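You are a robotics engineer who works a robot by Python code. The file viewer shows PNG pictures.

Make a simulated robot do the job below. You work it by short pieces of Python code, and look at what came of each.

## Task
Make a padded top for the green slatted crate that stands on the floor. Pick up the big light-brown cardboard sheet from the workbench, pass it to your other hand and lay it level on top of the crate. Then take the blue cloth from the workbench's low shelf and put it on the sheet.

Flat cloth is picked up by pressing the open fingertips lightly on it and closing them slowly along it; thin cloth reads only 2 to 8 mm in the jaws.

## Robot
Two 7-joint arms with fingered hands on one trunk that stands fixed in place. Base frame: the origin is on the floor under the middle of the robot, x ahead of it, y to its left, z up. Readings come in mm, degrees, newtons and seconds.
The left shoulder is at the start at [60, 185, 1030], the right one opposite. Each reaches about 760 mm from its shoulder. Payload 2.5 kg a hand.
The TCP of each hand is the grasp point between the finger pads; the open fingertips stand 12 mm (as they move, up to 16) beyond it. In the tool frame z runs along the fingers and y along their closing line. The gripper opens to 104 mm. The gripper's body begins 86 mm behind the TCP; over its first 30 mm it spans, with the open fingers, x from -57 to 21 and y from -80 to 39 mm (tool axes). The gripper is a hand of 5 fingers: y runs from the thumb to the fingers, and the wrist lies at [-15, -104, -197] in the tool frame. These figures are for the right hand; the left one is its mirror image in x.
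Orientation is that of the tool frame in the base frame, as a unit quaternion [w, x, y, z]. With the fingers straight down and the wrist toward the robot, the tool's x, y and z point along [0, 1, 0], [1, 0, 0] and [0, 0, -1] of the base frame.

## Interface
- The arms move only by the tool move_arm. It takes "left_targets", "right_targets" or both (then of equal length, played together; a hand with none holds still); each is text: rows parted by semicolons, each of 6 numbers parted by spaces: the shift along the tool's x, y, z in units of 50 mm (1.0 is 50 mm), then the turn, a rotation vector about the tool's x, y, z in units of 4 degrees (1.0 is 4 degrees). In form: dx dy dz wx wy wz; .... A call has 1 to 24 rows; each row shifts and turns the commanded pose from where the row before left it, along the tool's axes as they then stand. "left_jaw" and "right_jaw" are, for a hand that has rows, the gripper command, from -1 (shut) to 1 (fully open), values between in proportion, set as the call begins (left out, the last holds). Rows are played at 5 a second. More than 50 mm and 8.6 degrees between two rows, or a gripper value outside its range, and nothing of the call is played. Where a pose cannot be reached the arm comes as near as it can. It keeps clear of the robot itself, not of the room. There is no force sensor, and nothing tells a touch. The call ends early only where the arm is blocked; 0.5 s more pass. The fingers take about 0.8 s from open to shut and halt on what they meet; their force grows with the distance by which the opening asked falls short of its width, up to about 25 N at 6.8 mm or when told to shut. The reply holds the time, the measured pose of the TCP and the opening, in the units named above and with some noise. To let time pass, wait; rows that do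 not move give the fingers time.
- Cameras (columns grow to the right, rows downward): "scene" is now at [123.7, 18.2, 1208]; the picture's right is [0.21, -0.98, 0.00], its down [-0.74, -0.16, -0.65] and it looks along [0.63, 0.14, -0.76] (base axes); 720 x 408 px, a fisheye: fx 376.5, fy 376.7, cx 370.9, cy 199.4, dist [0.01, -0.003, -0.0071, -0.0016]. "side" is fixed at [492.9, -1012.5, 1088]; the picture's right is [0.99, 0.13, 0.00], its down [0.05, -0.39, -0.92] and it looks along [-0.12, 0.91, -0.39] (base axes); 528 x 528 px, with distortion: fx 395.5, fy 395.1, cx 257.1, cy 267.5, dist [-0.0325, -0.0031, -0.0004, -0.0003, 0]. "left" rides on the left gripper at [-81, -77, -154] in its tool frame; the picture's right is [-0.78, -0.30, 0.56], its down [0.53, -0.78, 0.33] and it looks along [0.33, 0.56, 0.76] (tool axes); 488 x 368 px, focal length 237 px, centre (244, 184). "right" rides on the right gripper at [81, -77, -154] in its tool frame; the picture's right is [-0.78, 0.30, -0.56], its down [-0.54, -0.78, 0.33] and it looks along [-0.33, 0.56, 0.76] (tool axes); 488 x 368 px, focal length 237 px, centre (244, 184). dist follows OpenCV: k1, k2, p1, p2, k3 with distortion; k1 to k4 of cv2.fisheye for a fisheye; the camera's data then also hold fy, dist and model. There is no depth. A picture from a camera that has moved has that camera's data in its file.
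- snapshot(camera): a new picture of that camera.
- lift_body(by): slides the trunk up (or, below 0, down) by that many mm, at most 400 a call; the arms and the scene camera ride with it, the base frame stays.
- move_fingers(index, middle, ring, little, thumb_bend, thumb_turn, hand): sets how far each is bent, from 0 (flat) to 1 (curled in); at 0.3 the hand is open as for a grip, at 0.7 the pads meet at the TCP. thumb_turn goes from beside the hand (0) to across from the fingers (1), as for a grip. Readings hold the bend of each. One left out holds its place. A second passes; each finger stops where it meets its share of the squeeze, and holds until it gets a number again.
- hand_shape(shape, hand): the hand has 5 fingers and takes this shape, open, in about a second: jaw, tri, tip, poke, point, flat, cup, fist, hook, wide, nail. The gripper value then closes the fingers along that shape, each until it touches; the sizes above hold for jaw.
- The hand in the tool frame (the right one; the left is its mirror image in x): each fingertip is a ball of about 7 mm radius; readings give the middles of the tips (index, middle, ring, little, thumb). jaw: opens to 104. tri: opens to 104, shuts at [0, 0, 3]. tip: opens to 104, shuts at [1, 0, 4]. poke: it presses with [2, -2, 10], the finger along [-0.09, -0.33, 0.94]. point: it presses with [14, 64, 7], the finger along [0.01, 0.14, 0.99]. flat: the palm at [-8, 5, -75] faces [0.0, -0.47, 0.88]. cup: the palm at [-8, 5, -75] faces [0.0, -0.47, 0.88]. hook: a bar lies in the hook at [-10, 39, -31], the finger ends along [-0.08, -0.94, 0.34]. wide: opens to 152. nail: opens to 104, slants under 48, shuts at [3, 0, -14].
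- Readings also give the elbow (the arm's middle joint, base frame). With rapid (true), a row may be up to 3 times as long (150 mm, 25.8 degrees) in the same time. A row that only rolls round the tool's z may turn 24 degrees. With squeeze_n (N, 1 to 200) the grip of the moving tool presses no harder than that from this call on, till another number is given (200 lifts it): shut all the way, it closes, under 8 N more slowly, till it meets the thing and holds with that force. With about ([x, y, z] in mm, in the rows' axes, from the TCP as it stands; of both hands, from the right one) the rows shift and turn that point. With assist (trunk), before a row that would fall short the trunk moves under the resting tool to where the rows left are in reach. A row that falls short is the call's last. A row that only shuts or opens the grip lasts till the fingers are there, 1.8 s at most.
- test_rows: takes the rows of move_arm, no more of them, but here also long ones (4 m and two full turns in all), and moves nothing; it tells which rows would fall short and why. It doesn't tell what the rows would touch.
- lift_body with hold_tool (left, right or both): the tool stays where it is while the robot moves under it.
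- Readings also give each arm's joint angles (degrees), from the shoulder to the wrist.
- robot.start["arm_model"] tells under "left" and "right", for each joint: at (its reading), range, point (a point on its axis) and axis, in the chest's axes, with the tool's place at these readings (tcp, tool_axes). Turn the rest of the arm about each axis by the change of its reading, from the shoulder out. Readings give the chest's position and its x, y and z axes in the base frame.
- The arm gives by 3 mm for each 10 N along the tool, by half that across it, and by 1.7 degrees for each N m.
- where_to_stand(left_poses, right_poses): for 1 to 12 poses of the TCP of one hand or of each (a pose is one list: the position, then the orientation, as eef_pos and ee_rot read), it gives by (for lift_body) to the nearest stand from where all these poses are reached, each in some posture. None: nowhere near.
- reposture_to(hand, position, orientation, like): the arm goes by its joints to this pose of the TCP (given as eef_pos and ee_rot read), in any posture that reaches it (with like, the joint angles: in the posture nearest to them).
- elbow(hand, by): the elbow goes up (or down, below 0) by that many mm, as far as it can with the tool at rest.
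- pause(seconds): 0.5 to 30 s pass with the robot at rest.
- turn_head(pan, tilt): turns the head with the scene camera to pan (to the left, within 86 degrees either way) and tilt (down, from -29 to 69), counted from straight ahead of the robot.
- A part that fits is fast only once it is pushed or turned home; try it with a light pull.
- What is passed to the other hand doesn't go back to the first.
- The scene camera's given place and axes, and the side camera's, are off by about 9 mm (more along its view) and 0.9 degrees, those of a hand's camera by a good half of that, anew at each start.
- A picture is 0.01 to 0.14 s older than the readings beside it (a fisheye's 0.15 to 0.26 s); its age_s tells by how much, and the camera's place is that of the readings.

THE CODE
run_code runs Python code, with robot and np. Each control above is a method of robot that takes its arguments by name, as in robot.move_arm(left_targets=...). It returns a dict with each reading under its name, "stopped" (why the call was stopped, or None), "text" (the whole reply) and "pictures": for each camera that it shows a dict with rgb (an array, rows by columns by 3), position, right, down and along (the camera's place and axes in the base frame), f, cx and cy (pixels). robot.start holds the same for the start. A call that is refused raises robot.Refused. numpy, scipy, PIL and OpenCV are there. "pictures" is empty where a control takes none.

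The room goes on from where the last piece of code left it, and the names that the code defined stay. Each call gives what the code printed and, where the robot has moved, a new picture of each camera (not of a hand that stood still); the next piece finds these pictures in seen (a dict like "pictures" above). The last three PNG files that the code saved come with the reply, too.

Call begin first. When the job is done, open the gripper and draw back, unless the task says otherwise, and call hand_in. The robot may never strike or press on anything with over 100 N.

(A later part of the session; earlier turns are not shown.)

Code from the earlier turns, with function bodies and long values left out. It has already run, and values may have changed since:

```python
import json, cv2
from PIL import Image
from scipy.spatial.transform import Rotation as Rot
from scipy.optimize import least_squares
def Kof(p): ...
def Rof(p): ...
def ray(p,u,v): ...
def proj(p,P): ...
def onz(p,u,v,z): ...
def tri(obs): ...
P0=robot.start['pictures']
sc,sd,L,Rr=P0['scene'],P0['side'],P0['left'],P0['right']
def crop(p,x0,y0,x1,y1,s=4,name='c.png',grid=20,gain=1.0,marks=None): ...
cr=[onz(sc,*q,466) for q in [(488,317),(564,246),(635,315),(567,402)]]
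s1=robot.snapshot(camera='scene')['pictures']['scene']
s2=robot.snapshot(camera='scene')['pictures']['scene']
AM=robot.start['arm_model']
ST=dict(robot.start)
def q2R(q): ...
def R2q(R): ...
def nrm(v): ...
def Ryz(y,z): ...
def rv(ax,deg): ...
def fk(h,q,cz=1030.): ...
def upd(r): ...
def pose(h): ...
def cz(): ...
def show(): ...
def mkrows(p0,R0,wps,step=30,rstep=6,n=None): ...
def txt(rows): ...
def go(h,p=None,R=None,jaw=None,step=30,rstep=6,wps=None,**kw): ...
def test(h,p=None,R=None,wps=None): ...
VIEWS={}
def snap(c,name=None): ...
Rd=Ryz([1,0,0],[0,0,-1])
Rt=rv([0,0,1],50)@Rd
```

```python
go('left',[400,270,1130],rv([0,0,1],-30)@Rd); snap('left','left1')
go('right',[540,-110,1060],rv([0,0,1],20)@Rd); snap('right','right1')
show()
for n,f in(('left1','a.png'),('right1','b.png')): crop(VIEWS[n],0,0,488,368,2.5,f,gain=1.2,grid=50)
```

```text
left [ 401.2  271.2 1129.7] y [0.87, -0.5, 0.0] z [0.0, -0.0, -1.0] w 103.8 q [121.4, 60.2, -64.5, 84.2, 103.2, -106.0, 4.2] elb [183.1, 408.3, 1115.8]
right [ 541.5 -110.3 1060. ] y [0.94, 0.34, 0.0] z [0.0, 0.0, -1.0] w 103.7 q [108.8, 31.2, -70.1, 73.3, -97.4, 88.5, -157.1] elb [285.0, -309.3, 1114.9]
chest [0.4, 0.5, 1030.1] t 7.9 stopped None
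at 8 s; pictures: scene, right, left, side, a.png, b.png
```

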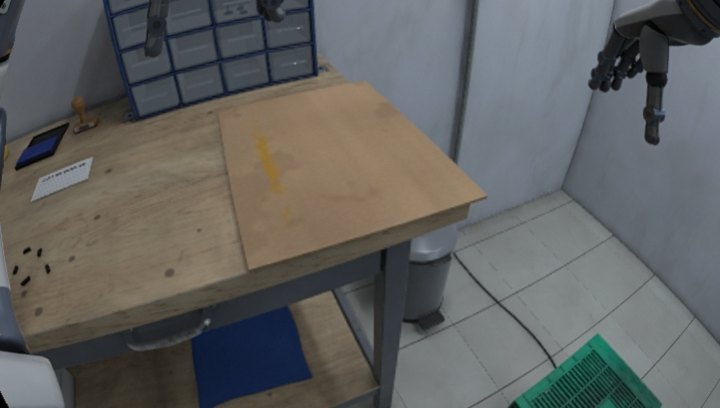

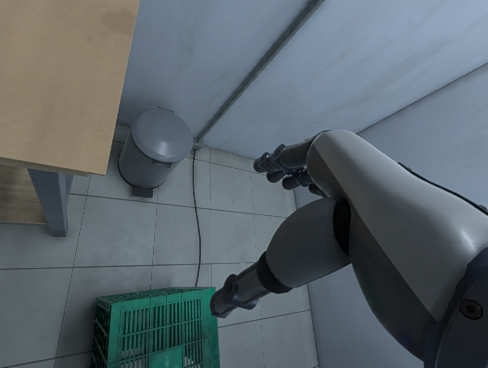

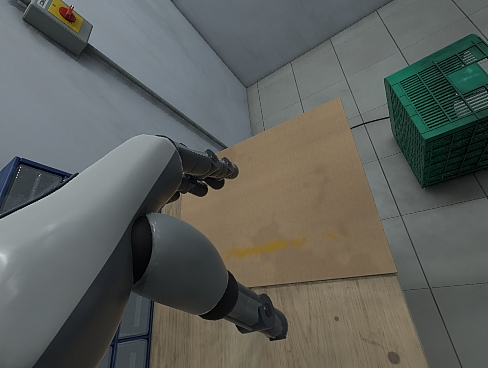

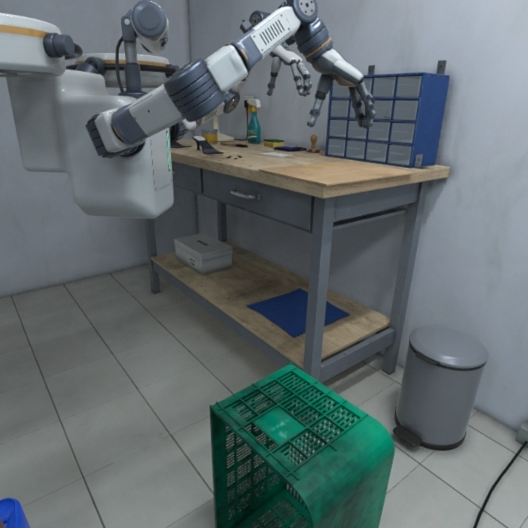

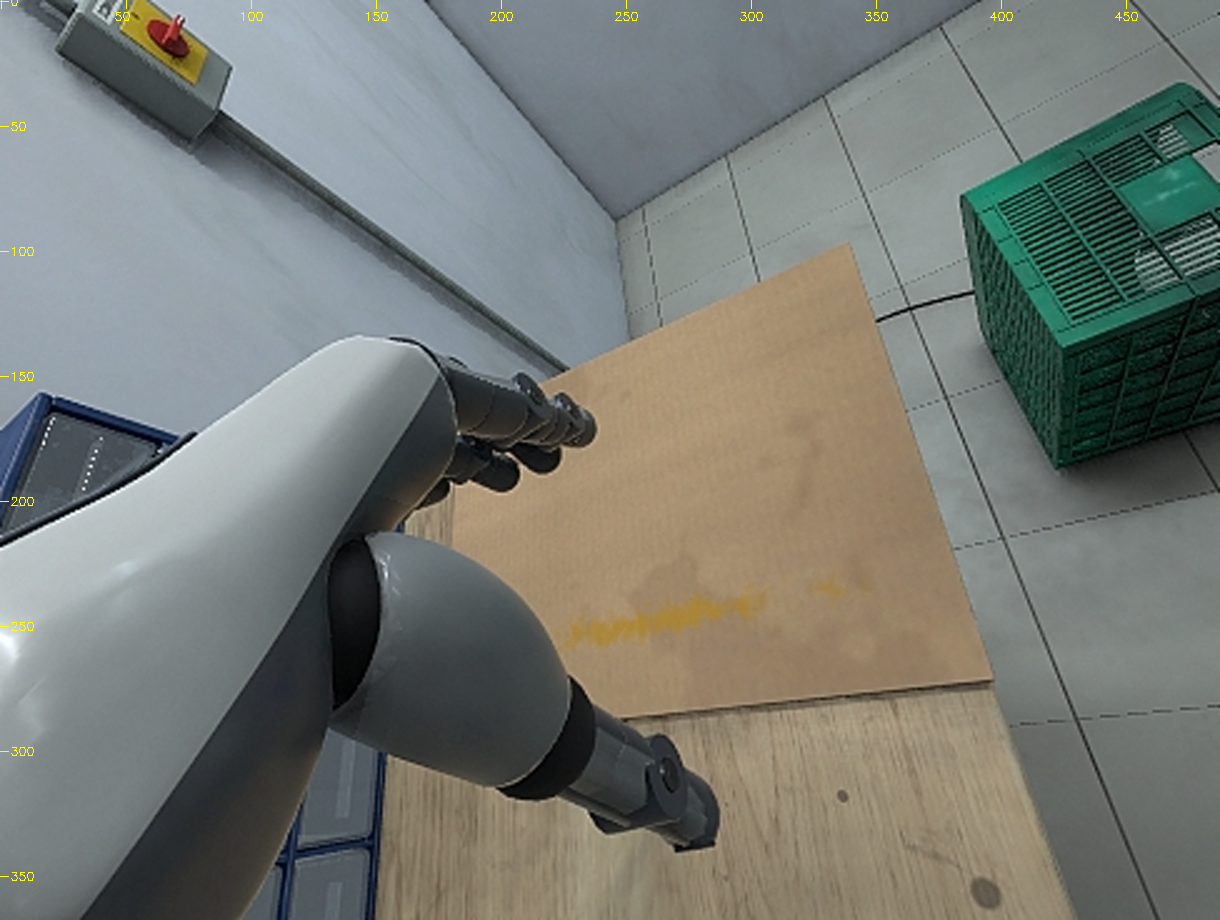

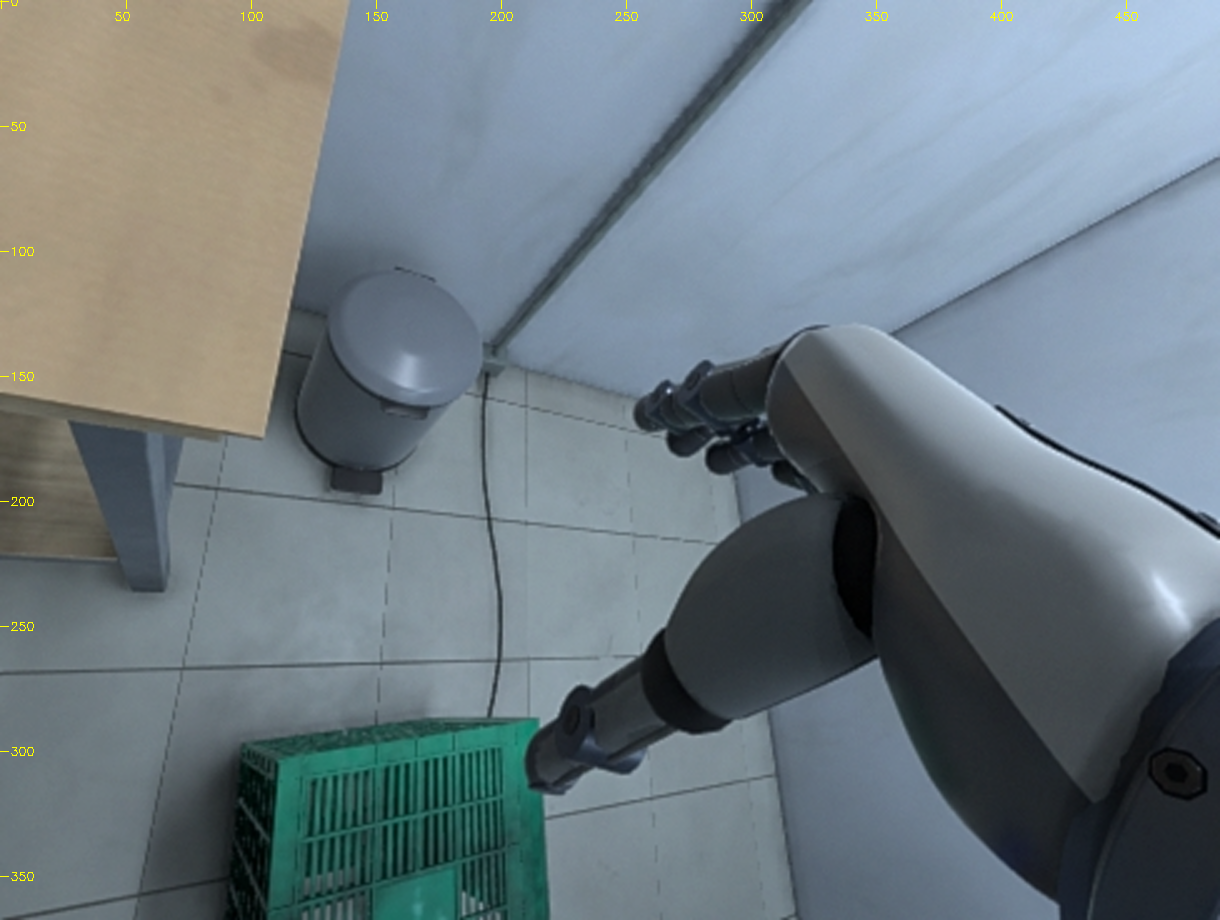

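```python
OBS={
'scene0':dict(A=(437,107.5),B=(203,200.5),C=(162.5,56.5),D=(308,9.5),K1=(127,217.5),K2=(152,171.5),RC=(520.5,109),CR1=(487,316),CRb=(449.5,370.5),cNL=(185,363.5),cNR=(287,313),CR4=(567,401.5)),
'scene3':dict(A=(485.5,196.5),B=(248,269.5),C=(217.5,111.5),D=(363.5,80.5),K1=(168.5,272.5),K2=(198.5,230),RC=(561.5,188),cNR=(311,376.5)),
'scene1':dict(A=(126,82.5),B=(9.5,311.5),RC=(241,33),CR1=(314,213.5),CRb=(333,279.5),cNR=(175.5,344.5),CR4=(433,227)),
'left1':dict(A=(339.1,96.7),B=(396.7,271.5),K1=(393.9,356.3),K2=(336.7,317.9),RC=(246.3,87.5),CR1=(425.1,139.1),CRb=(423.1,186.7)),
'right1':dict(A=(105.1,174.3),CR1=(111.1,303.1),CRb=(95.9,297.1)),
'right0':dict(A=(123.75,230.25),CR1=(142.75,302),CRb=(118.5,296.5),RC=(257,124)),
'left0':dict(A=(483,113.5),B=(434,326),C=(216,229),D=(261,112),K2=(349,326),RC=(357,21)),
'side0':dict(A=(326.5,184.1),B=(258.7,169.5),D=(410.1,173.5),CR1=(291,363),cNL=(247,305.5),cNR=(294,337),CR4=(210,405.5)),
}
CAMS=['scene','left','right','side']; CAL={c:np.zeros(6) for c in CAMS}
def cor(p,c=None,cal=None):
    c=c or p['cam']; e=(cal or CAL)[c]; R=Rof(p); q=dict(p)
    q['position']=np.array(p['position'],float)+R.T@e[:3]
    R2=(R.T@Rot.from_rotvec(np.radians(e[3:])).as_matrix()).T
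    q['right'],q['down'],q['along']=R2; return q
ZK={'RC':0,'CRb':0}
def ba(extra=None):
    names=sorted({k for o in OBS.values() for k in o})
    X0=[tri([(VIEWS[v],*o[k]) for v,o in OBS.items() if k in o])[0] for k in names]
    def f(x,det=False):
        cal={c:x[6*i:6*i+6] for i,c in enumerate(CAMS)}; X=dict(zip(names,x[24:].reshape(-1,3))); r=[];D={}
        for v,o in OBS.items():
            e=proj(cor(VIEWS[v],cal=cal),[X[k] for k in o])-np.array(list(o.values())); r+=list(e.ravel()/0.7); D[v]=dict(zip(o,np.round(e,1).tolist()))
        for c in CAMS:
            s=1 if c in('scene','side') else .6
            r+=list(cal[c]/(np.array([5,5,8,.55,.55,.55])*s))
        for k,z in ZK.items(): r.append((X[k][2]-z)/4)
        for k in 'BCD': r.append((X[k][2]-X['A'][2])/.5)
        for k in('K1','K2'): r.append((X[k][2]-X['A'][2]+4)/1.5)
        if det: return cal,X,D
        return np.array(r)
    s=least_squares(f,np.r_[np.zeros(24),np.ravel(X0)],loss='soft_l1',f_scale=2)
    return f(s.x,True)
cal,X,D=ba(); CAL.update(cal)
for c in CAMS: print(c,np.round(cal[c],2).tolist())
for k in X: print(k,X[k])
for v in D: print(v,D[v])
for a,b in('AB','BC','CD','DA','AC','BD'): print(a,b,np.linalg.norm(X[a]-X[b]))
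```

```text
scene [7.05, 3.61, 24.95, -0.45, -0.17, -0.28]
left [-0.73, -2.44, 10.14, -0.04, -0.04, -0.04]
right [-2.78, 1.05, 0.37, -0.57, 0.06, -0.44]
side [-1.25, 1.37, -23.79, 0.54, 0.2, -0.73]
A [533.8  16.7 907.4]
B [326.2 232.6 907.4]
C [613.1 508.  907.5]
CR1 [ 471.6 -160.6  466.2]
CR4 [ 302.3 -348.6  466.5]
CRb [ 471.3 -162.8    3.1]
D [818.  293.2 907.7]
K1 [286.6 319.6 903.2]
K2 [355.2 329.3 903.1]
RC [1943.3 -449.1   -0.5]
cNL [241.2 541.6 252.5]
cNR [466.5 317.5 247.4]
scene0 {'A': [-0.2, -0.5], 'B': [0.2, 1.0], 'C': [-0.2, 0.5], 'D': [0.2, 0.6], 'K1': [-0.0, 0.2], 'K2': [0.1, 0.3], 'RC': [-0.2, 0.1], 'CR1': [0.1, -0.3], 'CRb': [-1.3, 0.2], 'cNL': [0.0, -0.2], 'cNR': [0.2, 0.4], 'CR4': [0.2, 0.1]}
scene3 {'A': [0.6, -1.0], 'B': [0.1, -0.3], 'C': [-0.5, 0.0], 'D': [0.3, 0.8], 'K1': [0.2, -0.3], 'K2': [-0.2, -0.4], 'RC': [-0.5, -0.0], 'cNR': [-0.1, -0.4]}
scene1 {'A': [0.0, 0.4], 'B': [-0.5, -0.3], 'RC': [0.3, -1.6], 'CR1': [-0.2, 0.2], 'CRb': [1.1, -0.3], 'cNR': [-0.3, -0.0], 'CR4': [0.2, 0.4]}
left1 {'A': [-0.5, -0.1], 'B': [0.5, -0.5], 'K1': [0.1, 0.1], 'K2': [0.0, 0.0], 'RC': [-0.2, 0.7], 'CR1': [-0.3, -0.3], 'CRb': [0.0, 0.5]}
right1 {'A': [-0.4, 0.0], 'CR1': [0.4, -0.0], 'CRb': [0.6, -0.1]}
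right0 {'A': [0.1, -0.2], 'CR1': [-0.4, 0.3], 'CRb': [0.2, -0.2], 'RC': [-0.7, 1.0]}
left0 {'A': [0.5, -0.0], 'B': [-0.9, 0.2], 'C': [0.2, -1.3], 'D': [-0.1, 2.1], 'K2': [0.1, -0.1], 'RC': [0.1, -0.4]}
side0 {'A': [-0.6, 0.4], 'B': [-0.5, 0.1], 'D': [3.7, -1.0], 'CR1': [-0.6, 0.2], 'cNL': [-0.3, 0.1], 'cNR': [-0.2, 0.1], 'CR4': [0.6, -0.1]}
A B 299.5148549219709
B C 397.62578934881003
C D 296.81739984666257
D A 396.4798496670643
A C 497.5758557380167
B D 495.50161165179713
at 8 s; pictures: none, as the robot has not moved
```

```python
V=lambda n: cor(VIEWS[n])
Z=np.array([0,0,1.])
U=nrm((X['B']-X['A'])+(X['C']-X['D'])); U[2]=0; Vv=np.array([U[1],-U[0],0])
bc=onz(V('scene3'),469.5,202.5,903); print('U',U.tolist(),'bench corner',bc,'overhang',(bc-X['A'])@U,(bc-X['A'])@Vv)
for q in[(37,338),(150,298)]: 
    e=onz(V('scene3'),*q,903); print((e-X['A'])@U,(e-X['A'])@Vv)
e=onz(V('left1'),427,366,903); print((e-X['A'])@U,(e-X['A'])@Vv)
e=onz(V('scene3'),346,81,903); print((e-X['A'])@U,(e-X['A'])@Vv)
# fast FK / IK
def _rod(a,t):
    K=np.array([[0,-a[2],a[1]],[a[2],0,-a[0]],[-a[1],a[0],0]]); return np.eye(3)+np.sin(t)*K+(1-np.cos(t))*K@K
_M={h:(np.array(AM[h]['point']),np.array([nrm(a) for a in AM[h]['axis']]),np.array(AM[h]['at']),np.array(AM[h]['tcp']),np.array(AM[h]['tool_axes']).T,np.array(AM[h]['range'])) for h in AM}
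def fk(h,q,cz=1030.):
    P,A,at,tcp,TA,_=_M[h]; R=np.eye(3); t=np.array([0,0,cz]); pts=np.zeros((7,3)); axs=np.zeros((7,3))
    for i in range(7):
        pts[i]=R@P[i]+t; axs[i]=R@A[i]; Ri=_rod(A[i],np.radians(q[i]-at[i])); t=t+R@(P[i]-Ri@P[i]); R=R@Ri
    return R@tcp+t,R@TA,pts,axs
def ik(h,p,R,c,q0,it=60,center=0.0):
    rg=_M[h][5]; q=np.array(q0,float)
    for k in range(it):
        pp,RR,pts,axs=fk(h,q,c); e=np.r_[(p-pp)/300,cv2.Rodrigues(R@RR.T)[0].ravel()]
        if np.linalg.norm(e)<1e-3 and (center==0 or k>15): return q
        J=np.vstack([np.cross(axs,pp-pts).T/300,axs.T]); Ji=J.T@np.linalg.inv(J@J.T+1e-3*np.eye(6))
        dq=Ji@e
        if center and k<it-15:
            s=(q-rg.mean(1))/(np.ptp(rg,axis=1)/2); dq+=(np.eye(7)-Ji@J)@(-center*s**3)
        m=np.abs(dq).max(); dq*=min(1,.4/max(m,1e-9)); q=np.clip(q+np.degrees(dq),rg[:,0],rg[:,1])
    return None
rng=np.random.default_rng(0)
def margin(h,q): rg=_M[h][5]; return float(np.min(np.minimum(q-rg[:,0],rg[:,1]-q)))
def iks(h,p,R,c,n=30,center=0.3):
    rg=_M[h][5]; out=[]
    for i in range(n):
        q=ik(h,np.array(p,float),R,c,rng.uniform(rg[:,0],rg[:,1]),center=center)
        if q is not None and all(np.abs(q-o).max()>25 for o in out): out.append(q)
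    return sorted(out,key=lambda q:-margin(h,q))
def hd(a,pitch=0):
    z=np.array([np.cos(np.radians(a))*np.cos(np.radians(pitch)),np.sin(np.radians(a))*np.cos(np.radians(pitch)),np.sin(np.radians(pitch))]); return Ryz([0,0,-1],z)
def rep(h,p,R,c,k=3):
    s=iks(h,p,R,c)
    for q in s[:k]:
        pts=fk(h,q,c)[2]; print('   ',h,c,np.round(q).astype(int).tolist(),'m%.0f'%margin(h,q),'elb',pts[3].round(),'wr',pts[5].round())
    if not s: print('   ',h,c,'none')
    return s
GL=X['B']-40*Vv-80*U
for a in(44,20):
    print('left grip',GL,a)
    for c in(1200,1350): rep('left',GL,hd(a,10),c); 
    print(robot.where_to_stand(left_poses=[list(GL)+R2q(hd(a,10))])['text'])
print('right lay')
for c in(1030,900): rep('right',[305,-295,470],hd(-42,10),c)
print(robot.where_to_stand(right_poses=[[305,-295,470]+R2q(hd(-42,10))])['text'])
```

```text
U [-0.691716346596402, 0.7221692495074659, 0.0] bench corner [517.9  35.6 903. ] overhang 24.60149584174742 1.5071523479040192
573.2383782649765 -14.631739990442213
413.7436709582087 1.5737051528141737
397.1202079669961 1.3552795121437768
31.631427947512844 423.8515579971455
left grip [352.7 147.2 907.4] 44
    left 1200 [-13, -4, -43, 111, -74, -90, -105] m19 elb [ 13. 154. 935.] wr [210. -11. 976.]
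    left 1200 [-16, -7, -40, 111, 103, 86, 74] m16 elb [  1. 140. 940.] wr [210. -11. 976.]
    left 1350 [-8, -4, -41, 74, 106, 79, 106] m19 elb [  38.  153. 1082.] wr [210. -11. 976.]
    left 1350 [9, 8, -71, 74, -45, -98, -63] m17 elb [ 111.  204. 1085.] wr [210. -11. 976.]
    left 1350 [-10, -6, -37, 74, -78, -76, -74] m17 elb [  30.  144. 1084.] wr [210. -11. 976.]
by: 0.0
left grip [352.7 147.2 907.4] 20
    left 1200 [-23, 15, -43, 126, 118, 72, 68] m18 elb [-28. 241. 950.] wr [158.  60. 976.]
    left 1200 [0, 30, -66, 126, -51, -95, -97] m18 elb [ 69. 305. 957.] wr [158.  61. 976.]
    left 1350 [6, 25, -77, 89, -52, -82, -67] m33 elb [  89.  280. 1098.] wr [158.  61. 976.]
    left 1350 [-20, 9, -38, 89, -77, -55, -81] m32 elb [ -16.  216. 1092.] wr [158.  61. 976.]
    left 1350 [-27, -2, -24, 89, 91, 42, 97] m21 elb [ -44.  167. 1101.] wr [158.  61. 976.]
by: 100.0
right lay
    right 1030 [10, 18, -87, 47, -38, -77, -30] m38 elb [ 106. -249.  771.] wr [ 157. -142.  539.]
    right 1030 [-7, 9, -37, 47, 101, 60, 139] m32 elb [  44. -216.  762.] wr [ 157. -142.  539.]
    right 1030 [-10, 4, -24, 47, -92, -55, -41] m27 elb [  33. -198.  761.] wr [ 157. -142.  539.]
    right 900 [-28, 15, -24, 98, 111, 62, 103] m38 elb [ -48. -248.  660.] wr [ 157. -142.  539.]
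    right 900 [-30, 9, -18, 98, -73, -56, -79] m32 elb [ -59. -223.  660.] wr [ 157. -142.  538.]
    right 900 [1, 40, -71, 98, -42, -93, -56] m22 elb [  71. -343.  680.] wr [ 157. -142.  539.]
by: -100.0
at 8 s; pictures: scene, side
```

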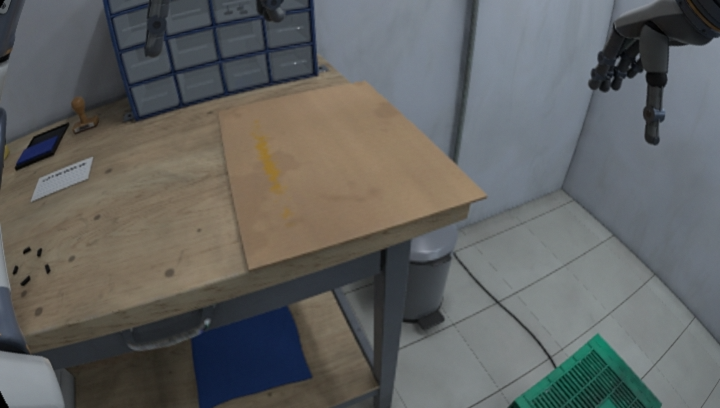

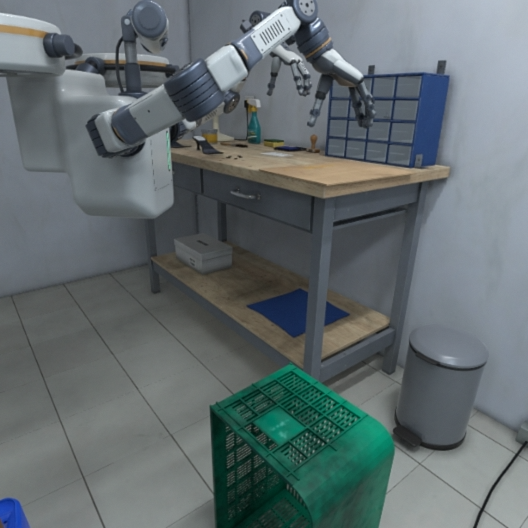

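```python
def onplane(p,u,v,n,d0):
    o,d=ray(p,u,v); n=np.array(n,float); return o+d*(d0-o@n)/(d@n)
S=V('side0')
for q in[(85,213),(150,218),(172,205),(170,120),(70,172),(25,168),(60,72),(0,75),(60,20)]:
    print(q,onplane(S,*q,[0,1,0],-110),onplane(S,*q,[0,1,0],110))
crop(S,0,0,264,264,4,'a.png',marks=[[60,-185,1030],[60,-126,1030],[0,0,1030],[60,185,1030]])
EL=nrm([0.745,-0.667,0]); 
GR=X['A']-40*Vv+70*U
print('right pick',GR)
for a in(44,60):
  for c in(1150,1300): rep('right',GR,hd(a,0),c)
print('left lay')
for a in(-42,-57):
  for c in(1000,900,800): rep('left',[421,-165,470],hd(a,10),c)
```

```text
(85, 213) [ -79.  -110.   834.4] [-215.4  110.   772.1]
(150, 218) [  97.4 -110.   829.4] [  2.9 110.  766. ]
(172, 205) [ 157.8 -110.   865.5] [ 77.7 110.  810.6]
(170, 120) [ 166.5 -110.  1064.1] [  88.4  110.  1056.5]
(70, 172) [-103.1 -110.   938.5] [-245.3  110.   901.1]
(25, 168) [-226.9 -110.   945.4] [-398.6  110.   909.6]
(60, 72) [ -90.1 -110.  1166.3] [-229.2  110.  1183. ]
(0, 75) [-246.8 -110.  1162.2] [-423.1  110.  1177.9]
(60, 20) [ -72.5 -110.  1271.1] [-207.5  110.  1312.7]
right pick [456.5  39.6 907.4]
    right 1150 [49, 38, -77, 121, 21, -51, -135] m23 elb [ 232. -337. 1007.] wr [ 304.  -87. 1012.]
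    right 1150 [-1, -14, -14, 121, 14, -78, 147] m9 elb [  75. -113.  890.] wr [ 304.  -87. 1012.]
    right 1150 [20, 24, -45, 121, -156, 63, 13] m8 elb [ 161. -284.  919.] wr [ 304.  -87. 1012.]
    right 1300 [48, 31, -101, 94, -12, -30, -103] m46 elb [ 238. -306. 1136.] wr [ 304.  -87. 1012.]
    right 1300 [32, 31, -79, 94, 0, -29, -131] m41 elb [ 193. -306. 1098.] wr [ 304.  -87. 1012.]
    right 1300 [-5, -2, -19, 94, 26, -44, 142] m21 elb [  57. -170. 1030.] wr [ 304.  -87. 1012.]
    right 1150 [28, 32, -45, 114, -129, 55, -8] m30 elb [ 182. -317.  947.] wr [ 345. -124. 1012.]
    right 1150 [59, 44, -84, 114, -131, 33, 18] m30 elb [ 239. -360. 1047.] wr [ 345. -124. 1012.]
    right 1150 [90, 39, -121, 114, 20, -18, -114] m26 elb [ 280. -342. 1139.] wr [ 345. -124. 1012.]
    right 1300 [29, 31, -66, 88, -123, 23, -21] m41 elb [ 182. -310. 1093.] wr [ 345. -124. 1012.]
    right 1300 [56, 33, -107, 88, -5, -8, -112] m40 elb [ 254. -315. 1164.] wr [ 345. -124. 1012.]
    right 1300 [12, 20, -38, 88, -125, 40, -42] m39 elb [ 128. -264. 1050.] wr [ 345. -124. 1012.]
left lay
    left 1000 none
    left 900 [28, 5, -90, 67, -47, -31, -88] m28 elb [187. 187. 661.] wr [253. -34. 539.]
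    left 900 [11, 0, -61, 67, 135, 17, 61] m23 elb [121. 168. 637.] wr [253. -34. 538.]
    left 900 [-6, -19, -23, 67, 36, -13, 118] m4 elb [ 51.  90. 647.] wr [253. -34. 538.]
    left 800 [49, 10, -104, 94, -21, -50, -92] m33 elb [260. 214. 619.] wr [253. -34. 539.]
    left 800 [26, 11, -78, 94, 159, 42, 57] m5 elb [182. 216. 560.] wr [253. -34. 538.]
    left 800 [-13, -21, -28, 94, 6, -33, 146] m2 elb [ 19.  81. 553.] wr [253. -34. 538.]
    left 1000 none
    left 900 [32, 10, -88, 66, 129, 11, 93] m33 elb [202. 211. 671.] wr [293.   5. 539.]
    left 900 [30, 10, -86, 66, -48, -10, -92] m33 elb [197. 210. 668.] wr [293.   5. 539.]
    left 900 [10, 1, -48, 66, -124, 15, -52] m24 elb [120. 174. 636.] wr [293.   5. 539.]
    left 800 [42, 18, -91, 93, -8, -27, -121] m41 elb [236. 251. 605.] wr [293.   5. 538.]
    left 800 [-4, -11, -27, 93, 30, -44, 132] m12 elb [ 60. 124. 536.] wr [293.   5. 538.]
    left 800 [12, 8, -52, 93, -157, 32, -10] m7 elb [128. 207. 539.] wr [293.   5. 538.]
at 8 s; pictures: a.png
```

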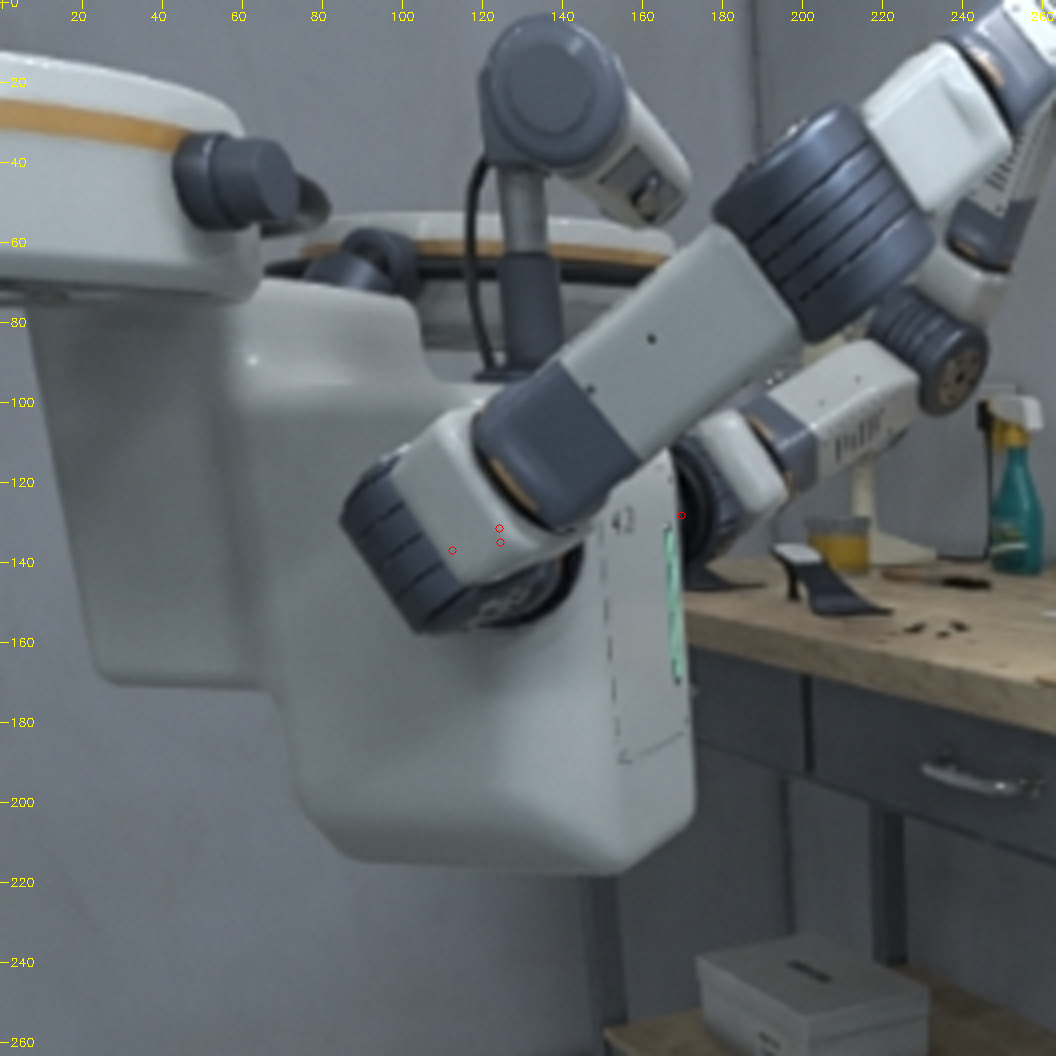

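```python
upd(robot.lift_body(by=250)); show()
upd(robot.turn_head(pan=85,tilt=35)); p=snap('scene','scene4'); crop(p,0,0,720,408,2,'a.png',gain=1.2,grid=50)
upd(robot.turn_head(pan=25,tilt=58)); p=snap('scene','scene5'); crop(cor(VIEWS['scene5']),0,0,720,408,2,'b.png',gain=1.2,grid=50,marks=[X[k] for k in X])
```

```text
left [ 400.2  269.3 1378.5] y [0.87, -0.5, 0.0] z [0.0, -0.0, -1.0] w 103.8 q [122.4, 60.2, -65.6, 84.0, 103.6, -105.7, 4.0] elb [184.7, 413.5, 1365.1]
right [ 539.6 -111.4 1308.9] y [0.94, 0.34, 0.0] z [0.0, 0.0, -1.0] w 103.7 q [109.1, 31.0, -70.2, 72.9, -97.4, 88.8, -157.1] elb [287.1, -306.3, 1364.5]
chest [-0.2, -0.0, 1278.1] t 11.7 stopped None
at 15 s; pictures: scene, right, left, side, a.png, b.png
```

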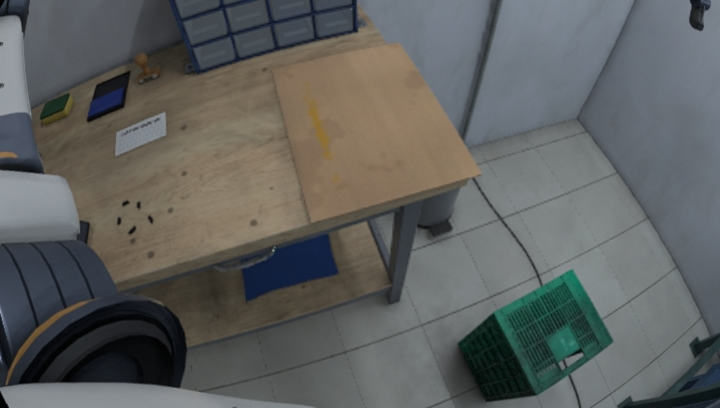

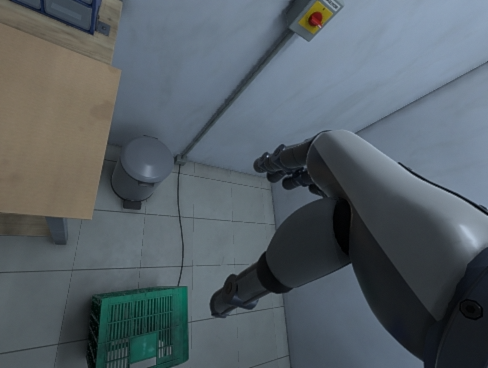

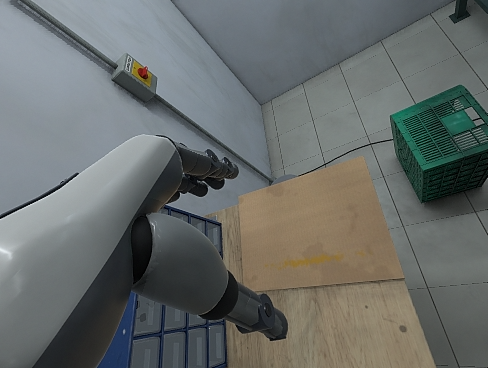

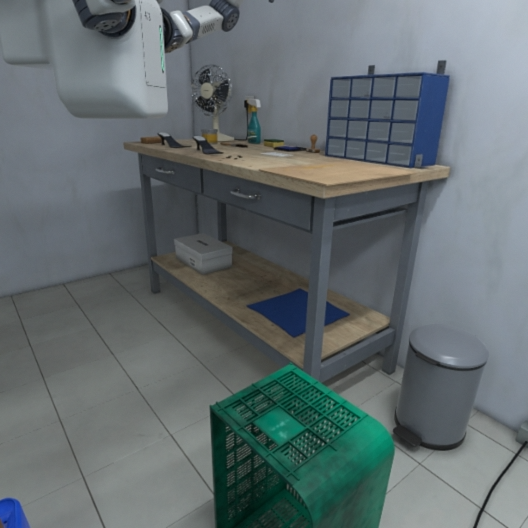

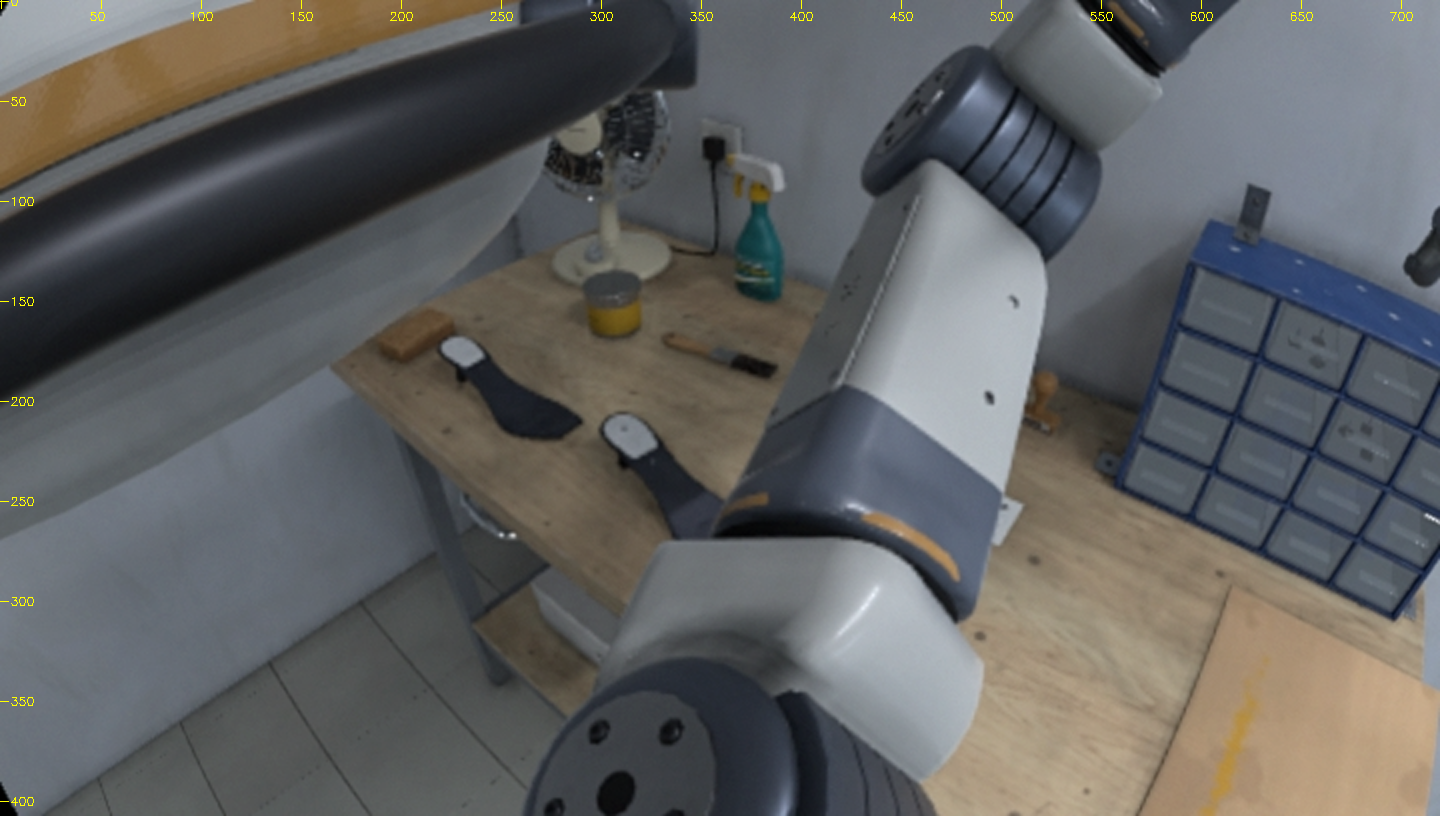

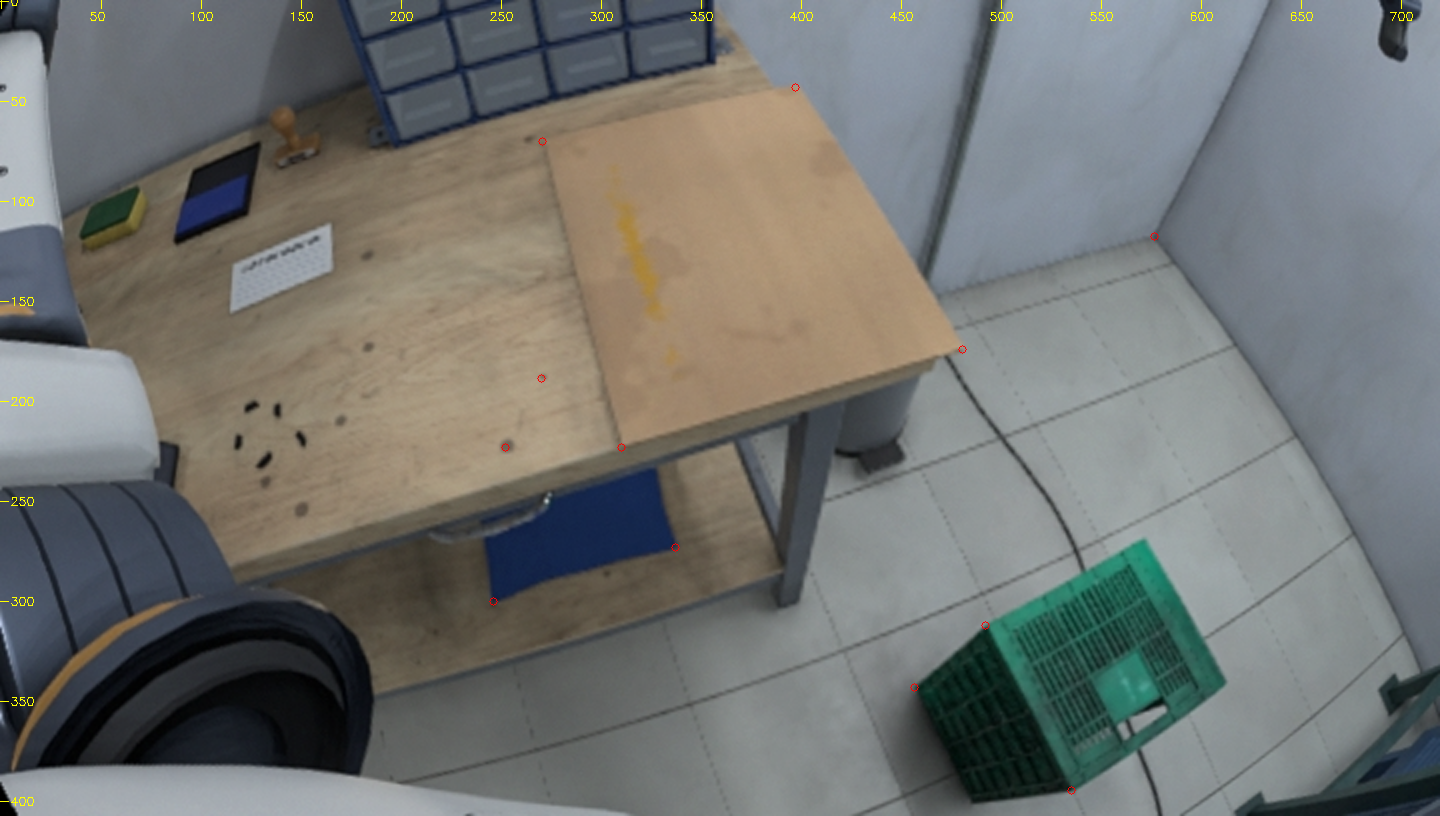

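```python
OBS['scene5']=dict(A=(480,174),B=(310,222),C=(272,70),D=(398,43),K1=(253,222),cNL=(246,299.5),cNR=(337,273),CR1=(493,311.5),CR4=(535,394),RC=(577,117.5))
cal,X,D=ba(); CAL.update(cal)
print({k:X[k].round(1).tolist() for k in X})
Rdr=Ryz(Vv,-Z)
Pd=X['A']+150*U+160*Vv
t=test('left',wps=[([480,240,1200],Rdr),(Pd+Z*55,None),(Pd+Z*8,None),(Pd+Z*8-75*Vv,None)]); print(t)
if 'every row' in t:
    go('left',wps=[([480,240,1200],Rdr),(Pd+Z*55,None)]); show()
```

```text
{'A': [533.5, 17.4, 905.0], 'B': [326.6, 233.3, 905.1], 'C': [612.9, 507.4, 905.0], 'CR1': [471.0, -159.8, 464.7], 'CR4': [301.9, -347.1, 464.9], 'CRb': [469.8, -161.5, 2.8], 'D': [817.4, 293.1, 905.2], 'K1': [287.1, 320.1, 900.9], 'K2': [355.4, 329.7, 900.8], 'RC': [1936.3, -447.0, -0.6], 'cNL': [240.9, 544.2, 248.6], 'cNR': [465.8, 318.5, 244.8]}
every row is in reach
left fingertips at the last pose, as now bent (base frame): [[535.0, 221.0, 910.0], [524.0, 234.0, 909.0], [513.0, 247.0, 913.0], [501.0, 256.0, 932.0], [446.0, 145.0, 911.0]]
left [543.8 237.3 960.9] y [0.73, 0.69, 0.0] z [0.0, 0.0, -1.0] w 103.8 q [80.1, 40.4, -100.1, 85.9, 45.2, -77.1, 100.8] elb [273.3, 346.0, 1238.5]
right [ 541.2 -111.7 1310.5] y [0.94, 0.34, 0.0] z [0.0, 0.0, -1.0] w 103.7 q [109.4, 30.7, -70.1, 72.4, -97.3, 88.9, -157.3] elb [285.9, -307.9, 1365.0]
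chest [-0.7, 0.6, 1276.0] t 20.0 stopped None
at 20 s; pictures: scene, left, side
```

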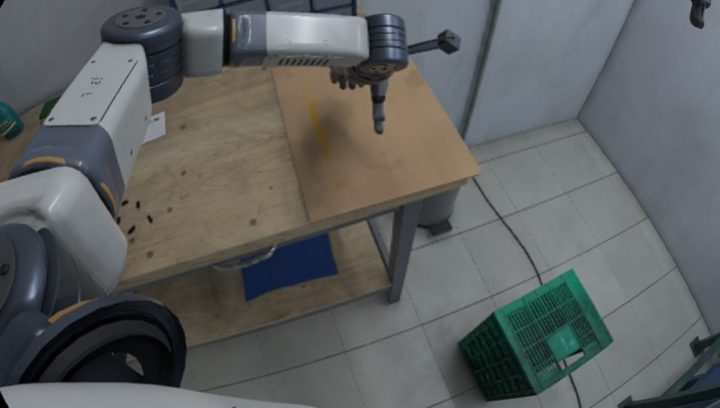

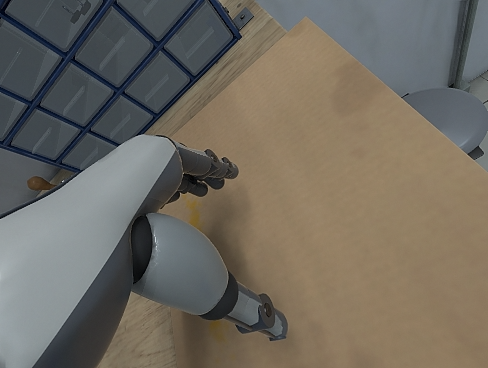

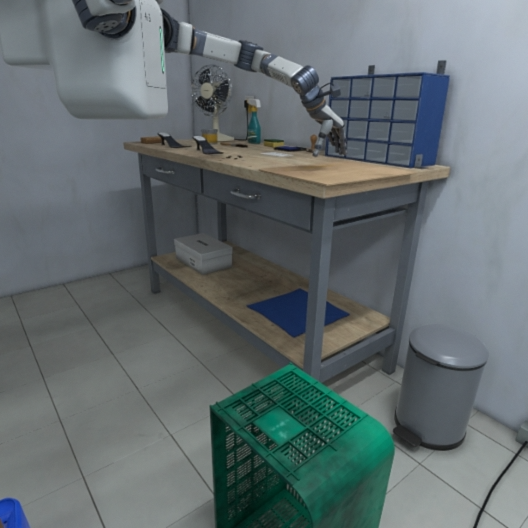

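```python
def rel(h,d,n=1,w=(0,0,0),jaw=None,R=None,**kw):
    R=pose(h)[1] if R is None else R
    rows=mkrows(np.zeros(3),R,[(np.array(d,float),Rot.from_rotvec(np.radians(w)).as_matrix()@R)],n=n)
    a={h+'_targets':txt(rows)}
    if jaw is not None: a[h+'_jaw']=jaw
    r=upd(robot.move_arm(**a,**kw))
    if r['stopped']: print('STOP',r['stopped'])
    return r
def log(h,tag=''):
    p,R=pose(h); print(tag,p,'z',np.round(R[:,2],3).tolist(),'w',ST[h+'_width'],ST[h+'_bend'],ST[h+'_fingertips'][1],ST[h+'_fingertips'][4],'c',cz())
rel('left',-Z*35,n=3,R=Rdr); log('left')
z0=pose('left')[0][2]; zc=z0
for i in range(7):
    rel('left',-Z*2,R=Rdr); zc-=2; log('left','%.1f'%zc)
    if pose('left')[0][2]-zc>1.6: break
```

```text
[543.4 237.5 923.4] z [0.001, 0.002, -1.0] w 103.8 [0.3, 0.3, 0.3, 0.3, 0.3, 0.97] [11.6, 59.1, 4.4] [0.4, -59.2, 2.2] c 1276.0
921.4 [543.9 237.2 922.5] z [-0.001, 0.003, -1.0] w 103.8 [0.3, 0.3, 0.3, 0.3, 0.3, 0.97] [11.6, 59.1, 4.4] [0.4, -59.2, 2.2] c 1276.0
919.4 [544.9 237.  920.7] z [-0.001, 0.003, -1.0] w 103.8 [0.3, 0.3, 0.3, 0.3, 0.3, 0.97] [11.6, 59.1, 4.4] [0.4, -59.2, 2.2] c 1276.0
917.4 [544.6 237.3 918.9] z [-0.001, 0.003, -1.0] w 103.8 [0.3, 0.3, 0.3, 0.3, 0.3, 0.97] [11.6, 59.1, 4.4] [0.4, -59.2, 2.2] c 1276.0
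915.4 [544.4 236.8 917.7] z [-0.001, 0.003, -1.0] w 103.8 [0.3, 0.3, 0.3, 0.3, 0.3, 0.97] [11.6, 59.1, 4.4] [0.4, -59.2, 2.2] c 1276.0
at 23 s; pictures: scene, left, side
```

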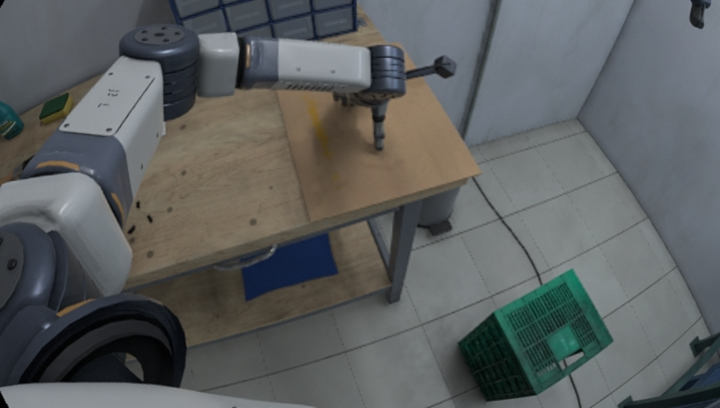

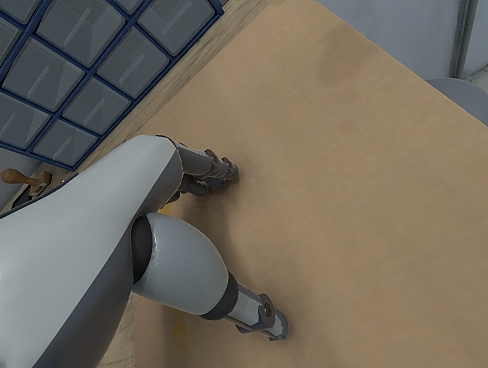

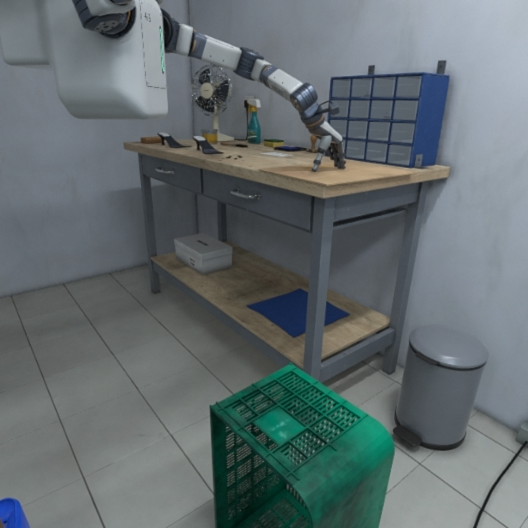

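```python
zc+=1.2
for i in range(3):
    rel('left',-Z*1.5,R=Rdr); zc-=1.5; log('left','%.1f'%zc)
    if pose('left')[0][2]-zc>2.0: break
```

```text
915.1 [544.2 237.  916.3] z [-0.0, 0.004, -1.0] w 103.4 [0.3, 0.3, 0.3, 0.3, 0.3, 0.97] [11.6, 59.1, 4.4] [0.4, -59.2, 2.2] c 1276.0
913.6 [544.6 237.6 916.3] z [0.003, 0.007, -1.0] w 103.7 [0.3, 0.3, 0.3, 0.3, 0.3, 0.97] [11.6, 59.1, 4.4] [0.4, -59.2, 2.2] c 1282.6
at 24 s; pictures: scene, side
```

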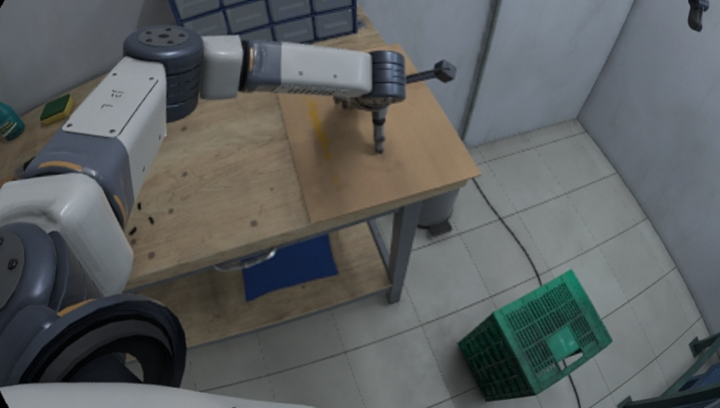

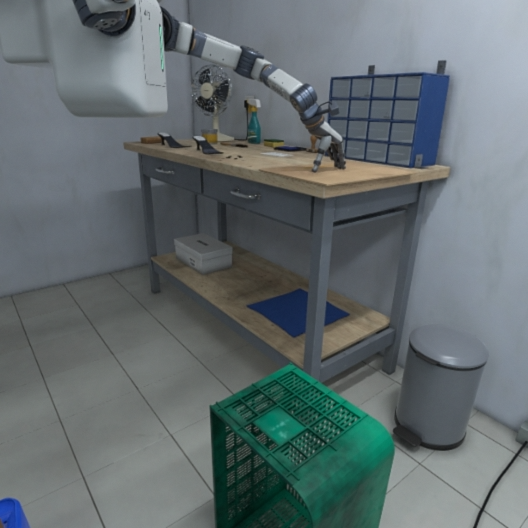

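```python
rel('left',-Vv*25,n=5,R=Rdr); log('left')
p=cor(snap('scene'),'scene')
crop(p,230,20,520,260,4,'a.png',marks=[X[k]-25*Vv for k in 'ABCD'])
```

```text
[527.8 221.7 915.3] z [0.008, 0.009, -1.0] w 104.0 [0.3, 0.29, 0.3, 0.3, 0.3, 0.97] [11.4, 59.9, 3.6] [0.4, -59.2, 2.2] c 1282.5
at 26 s; pictures: scene, left, side, a.png
```

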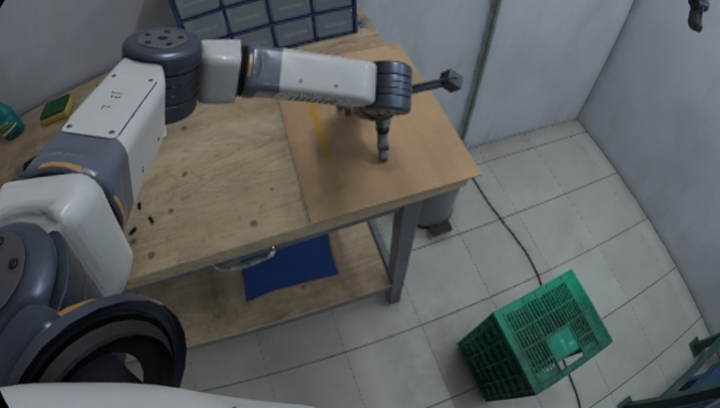

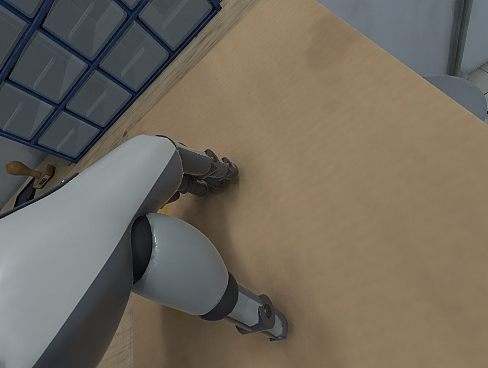

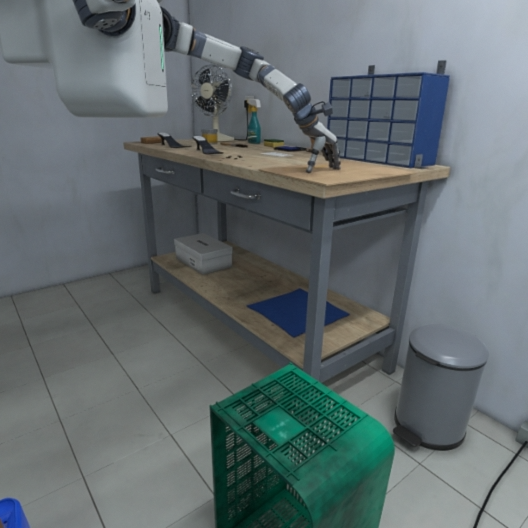

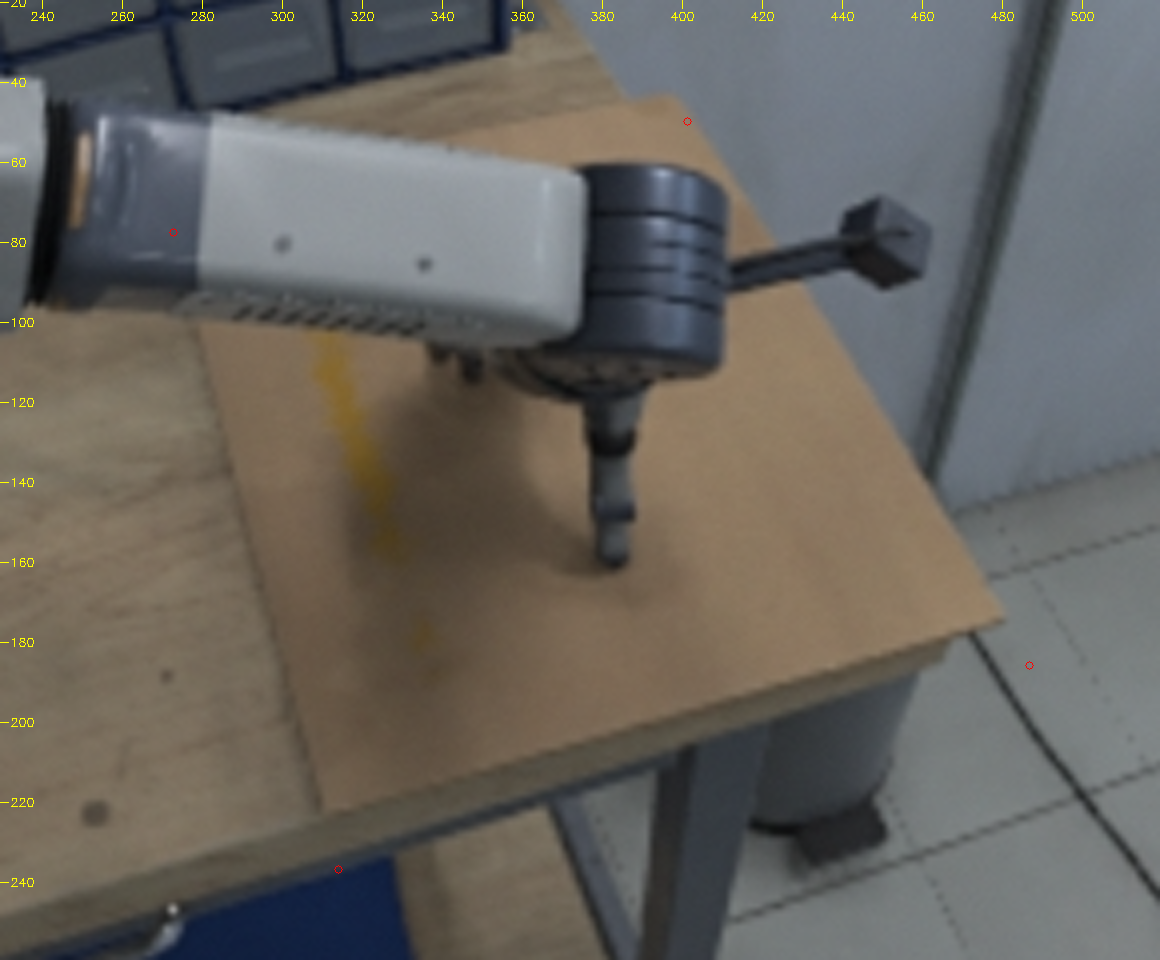

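```python
rel('left',-Z*3,n=2,R=Rdr); log('left'); print(ST['left_fingertips'])
rel('left',-Vv*20,n=5,R=Rdr); log('left'); print(ST['left_fingertips'])
p=cor(snap('scene'),'scene')
crop(p,230,20,520,260,4,'a.png',marks=[X[k] for k in 'ABCD'])
```

```text
[526.6 222.  915. ] z [0.013, 0.014, -1.0] w 104.0 [0.3, 0.3, 0.3, 0.3, 0.3, 0.97] [11.4, 59.9, 3.6] [0.4, -59.2, 2.2] c 1282.5
[[-6.0, 58.5, 2.6], [11.4, 59.9, 3.6], [28.4, 59.5, -0.3], [42.9, 56.4, -18.8], [0.4, -59.2, 2.2]]
 [513.5 206.4 914.5] z [0.015, 0.015, -1.0] w 103.1 [0.3, 0.31, 0.3, 0.3, 0.3, 0.97] [10.9, 58.4, 3.6] [0.4, -59.2, 2.2] c 1282.4
[[-6.0, 58.5, 2.6], [10.9, 58.4, 3.6], [28.4, 59.5, -0.3], [42.9, 56.4, -18.8], [0.4, -59.2, 2.2]]
at 28 s; pictures: scene, left, side, a.png
```

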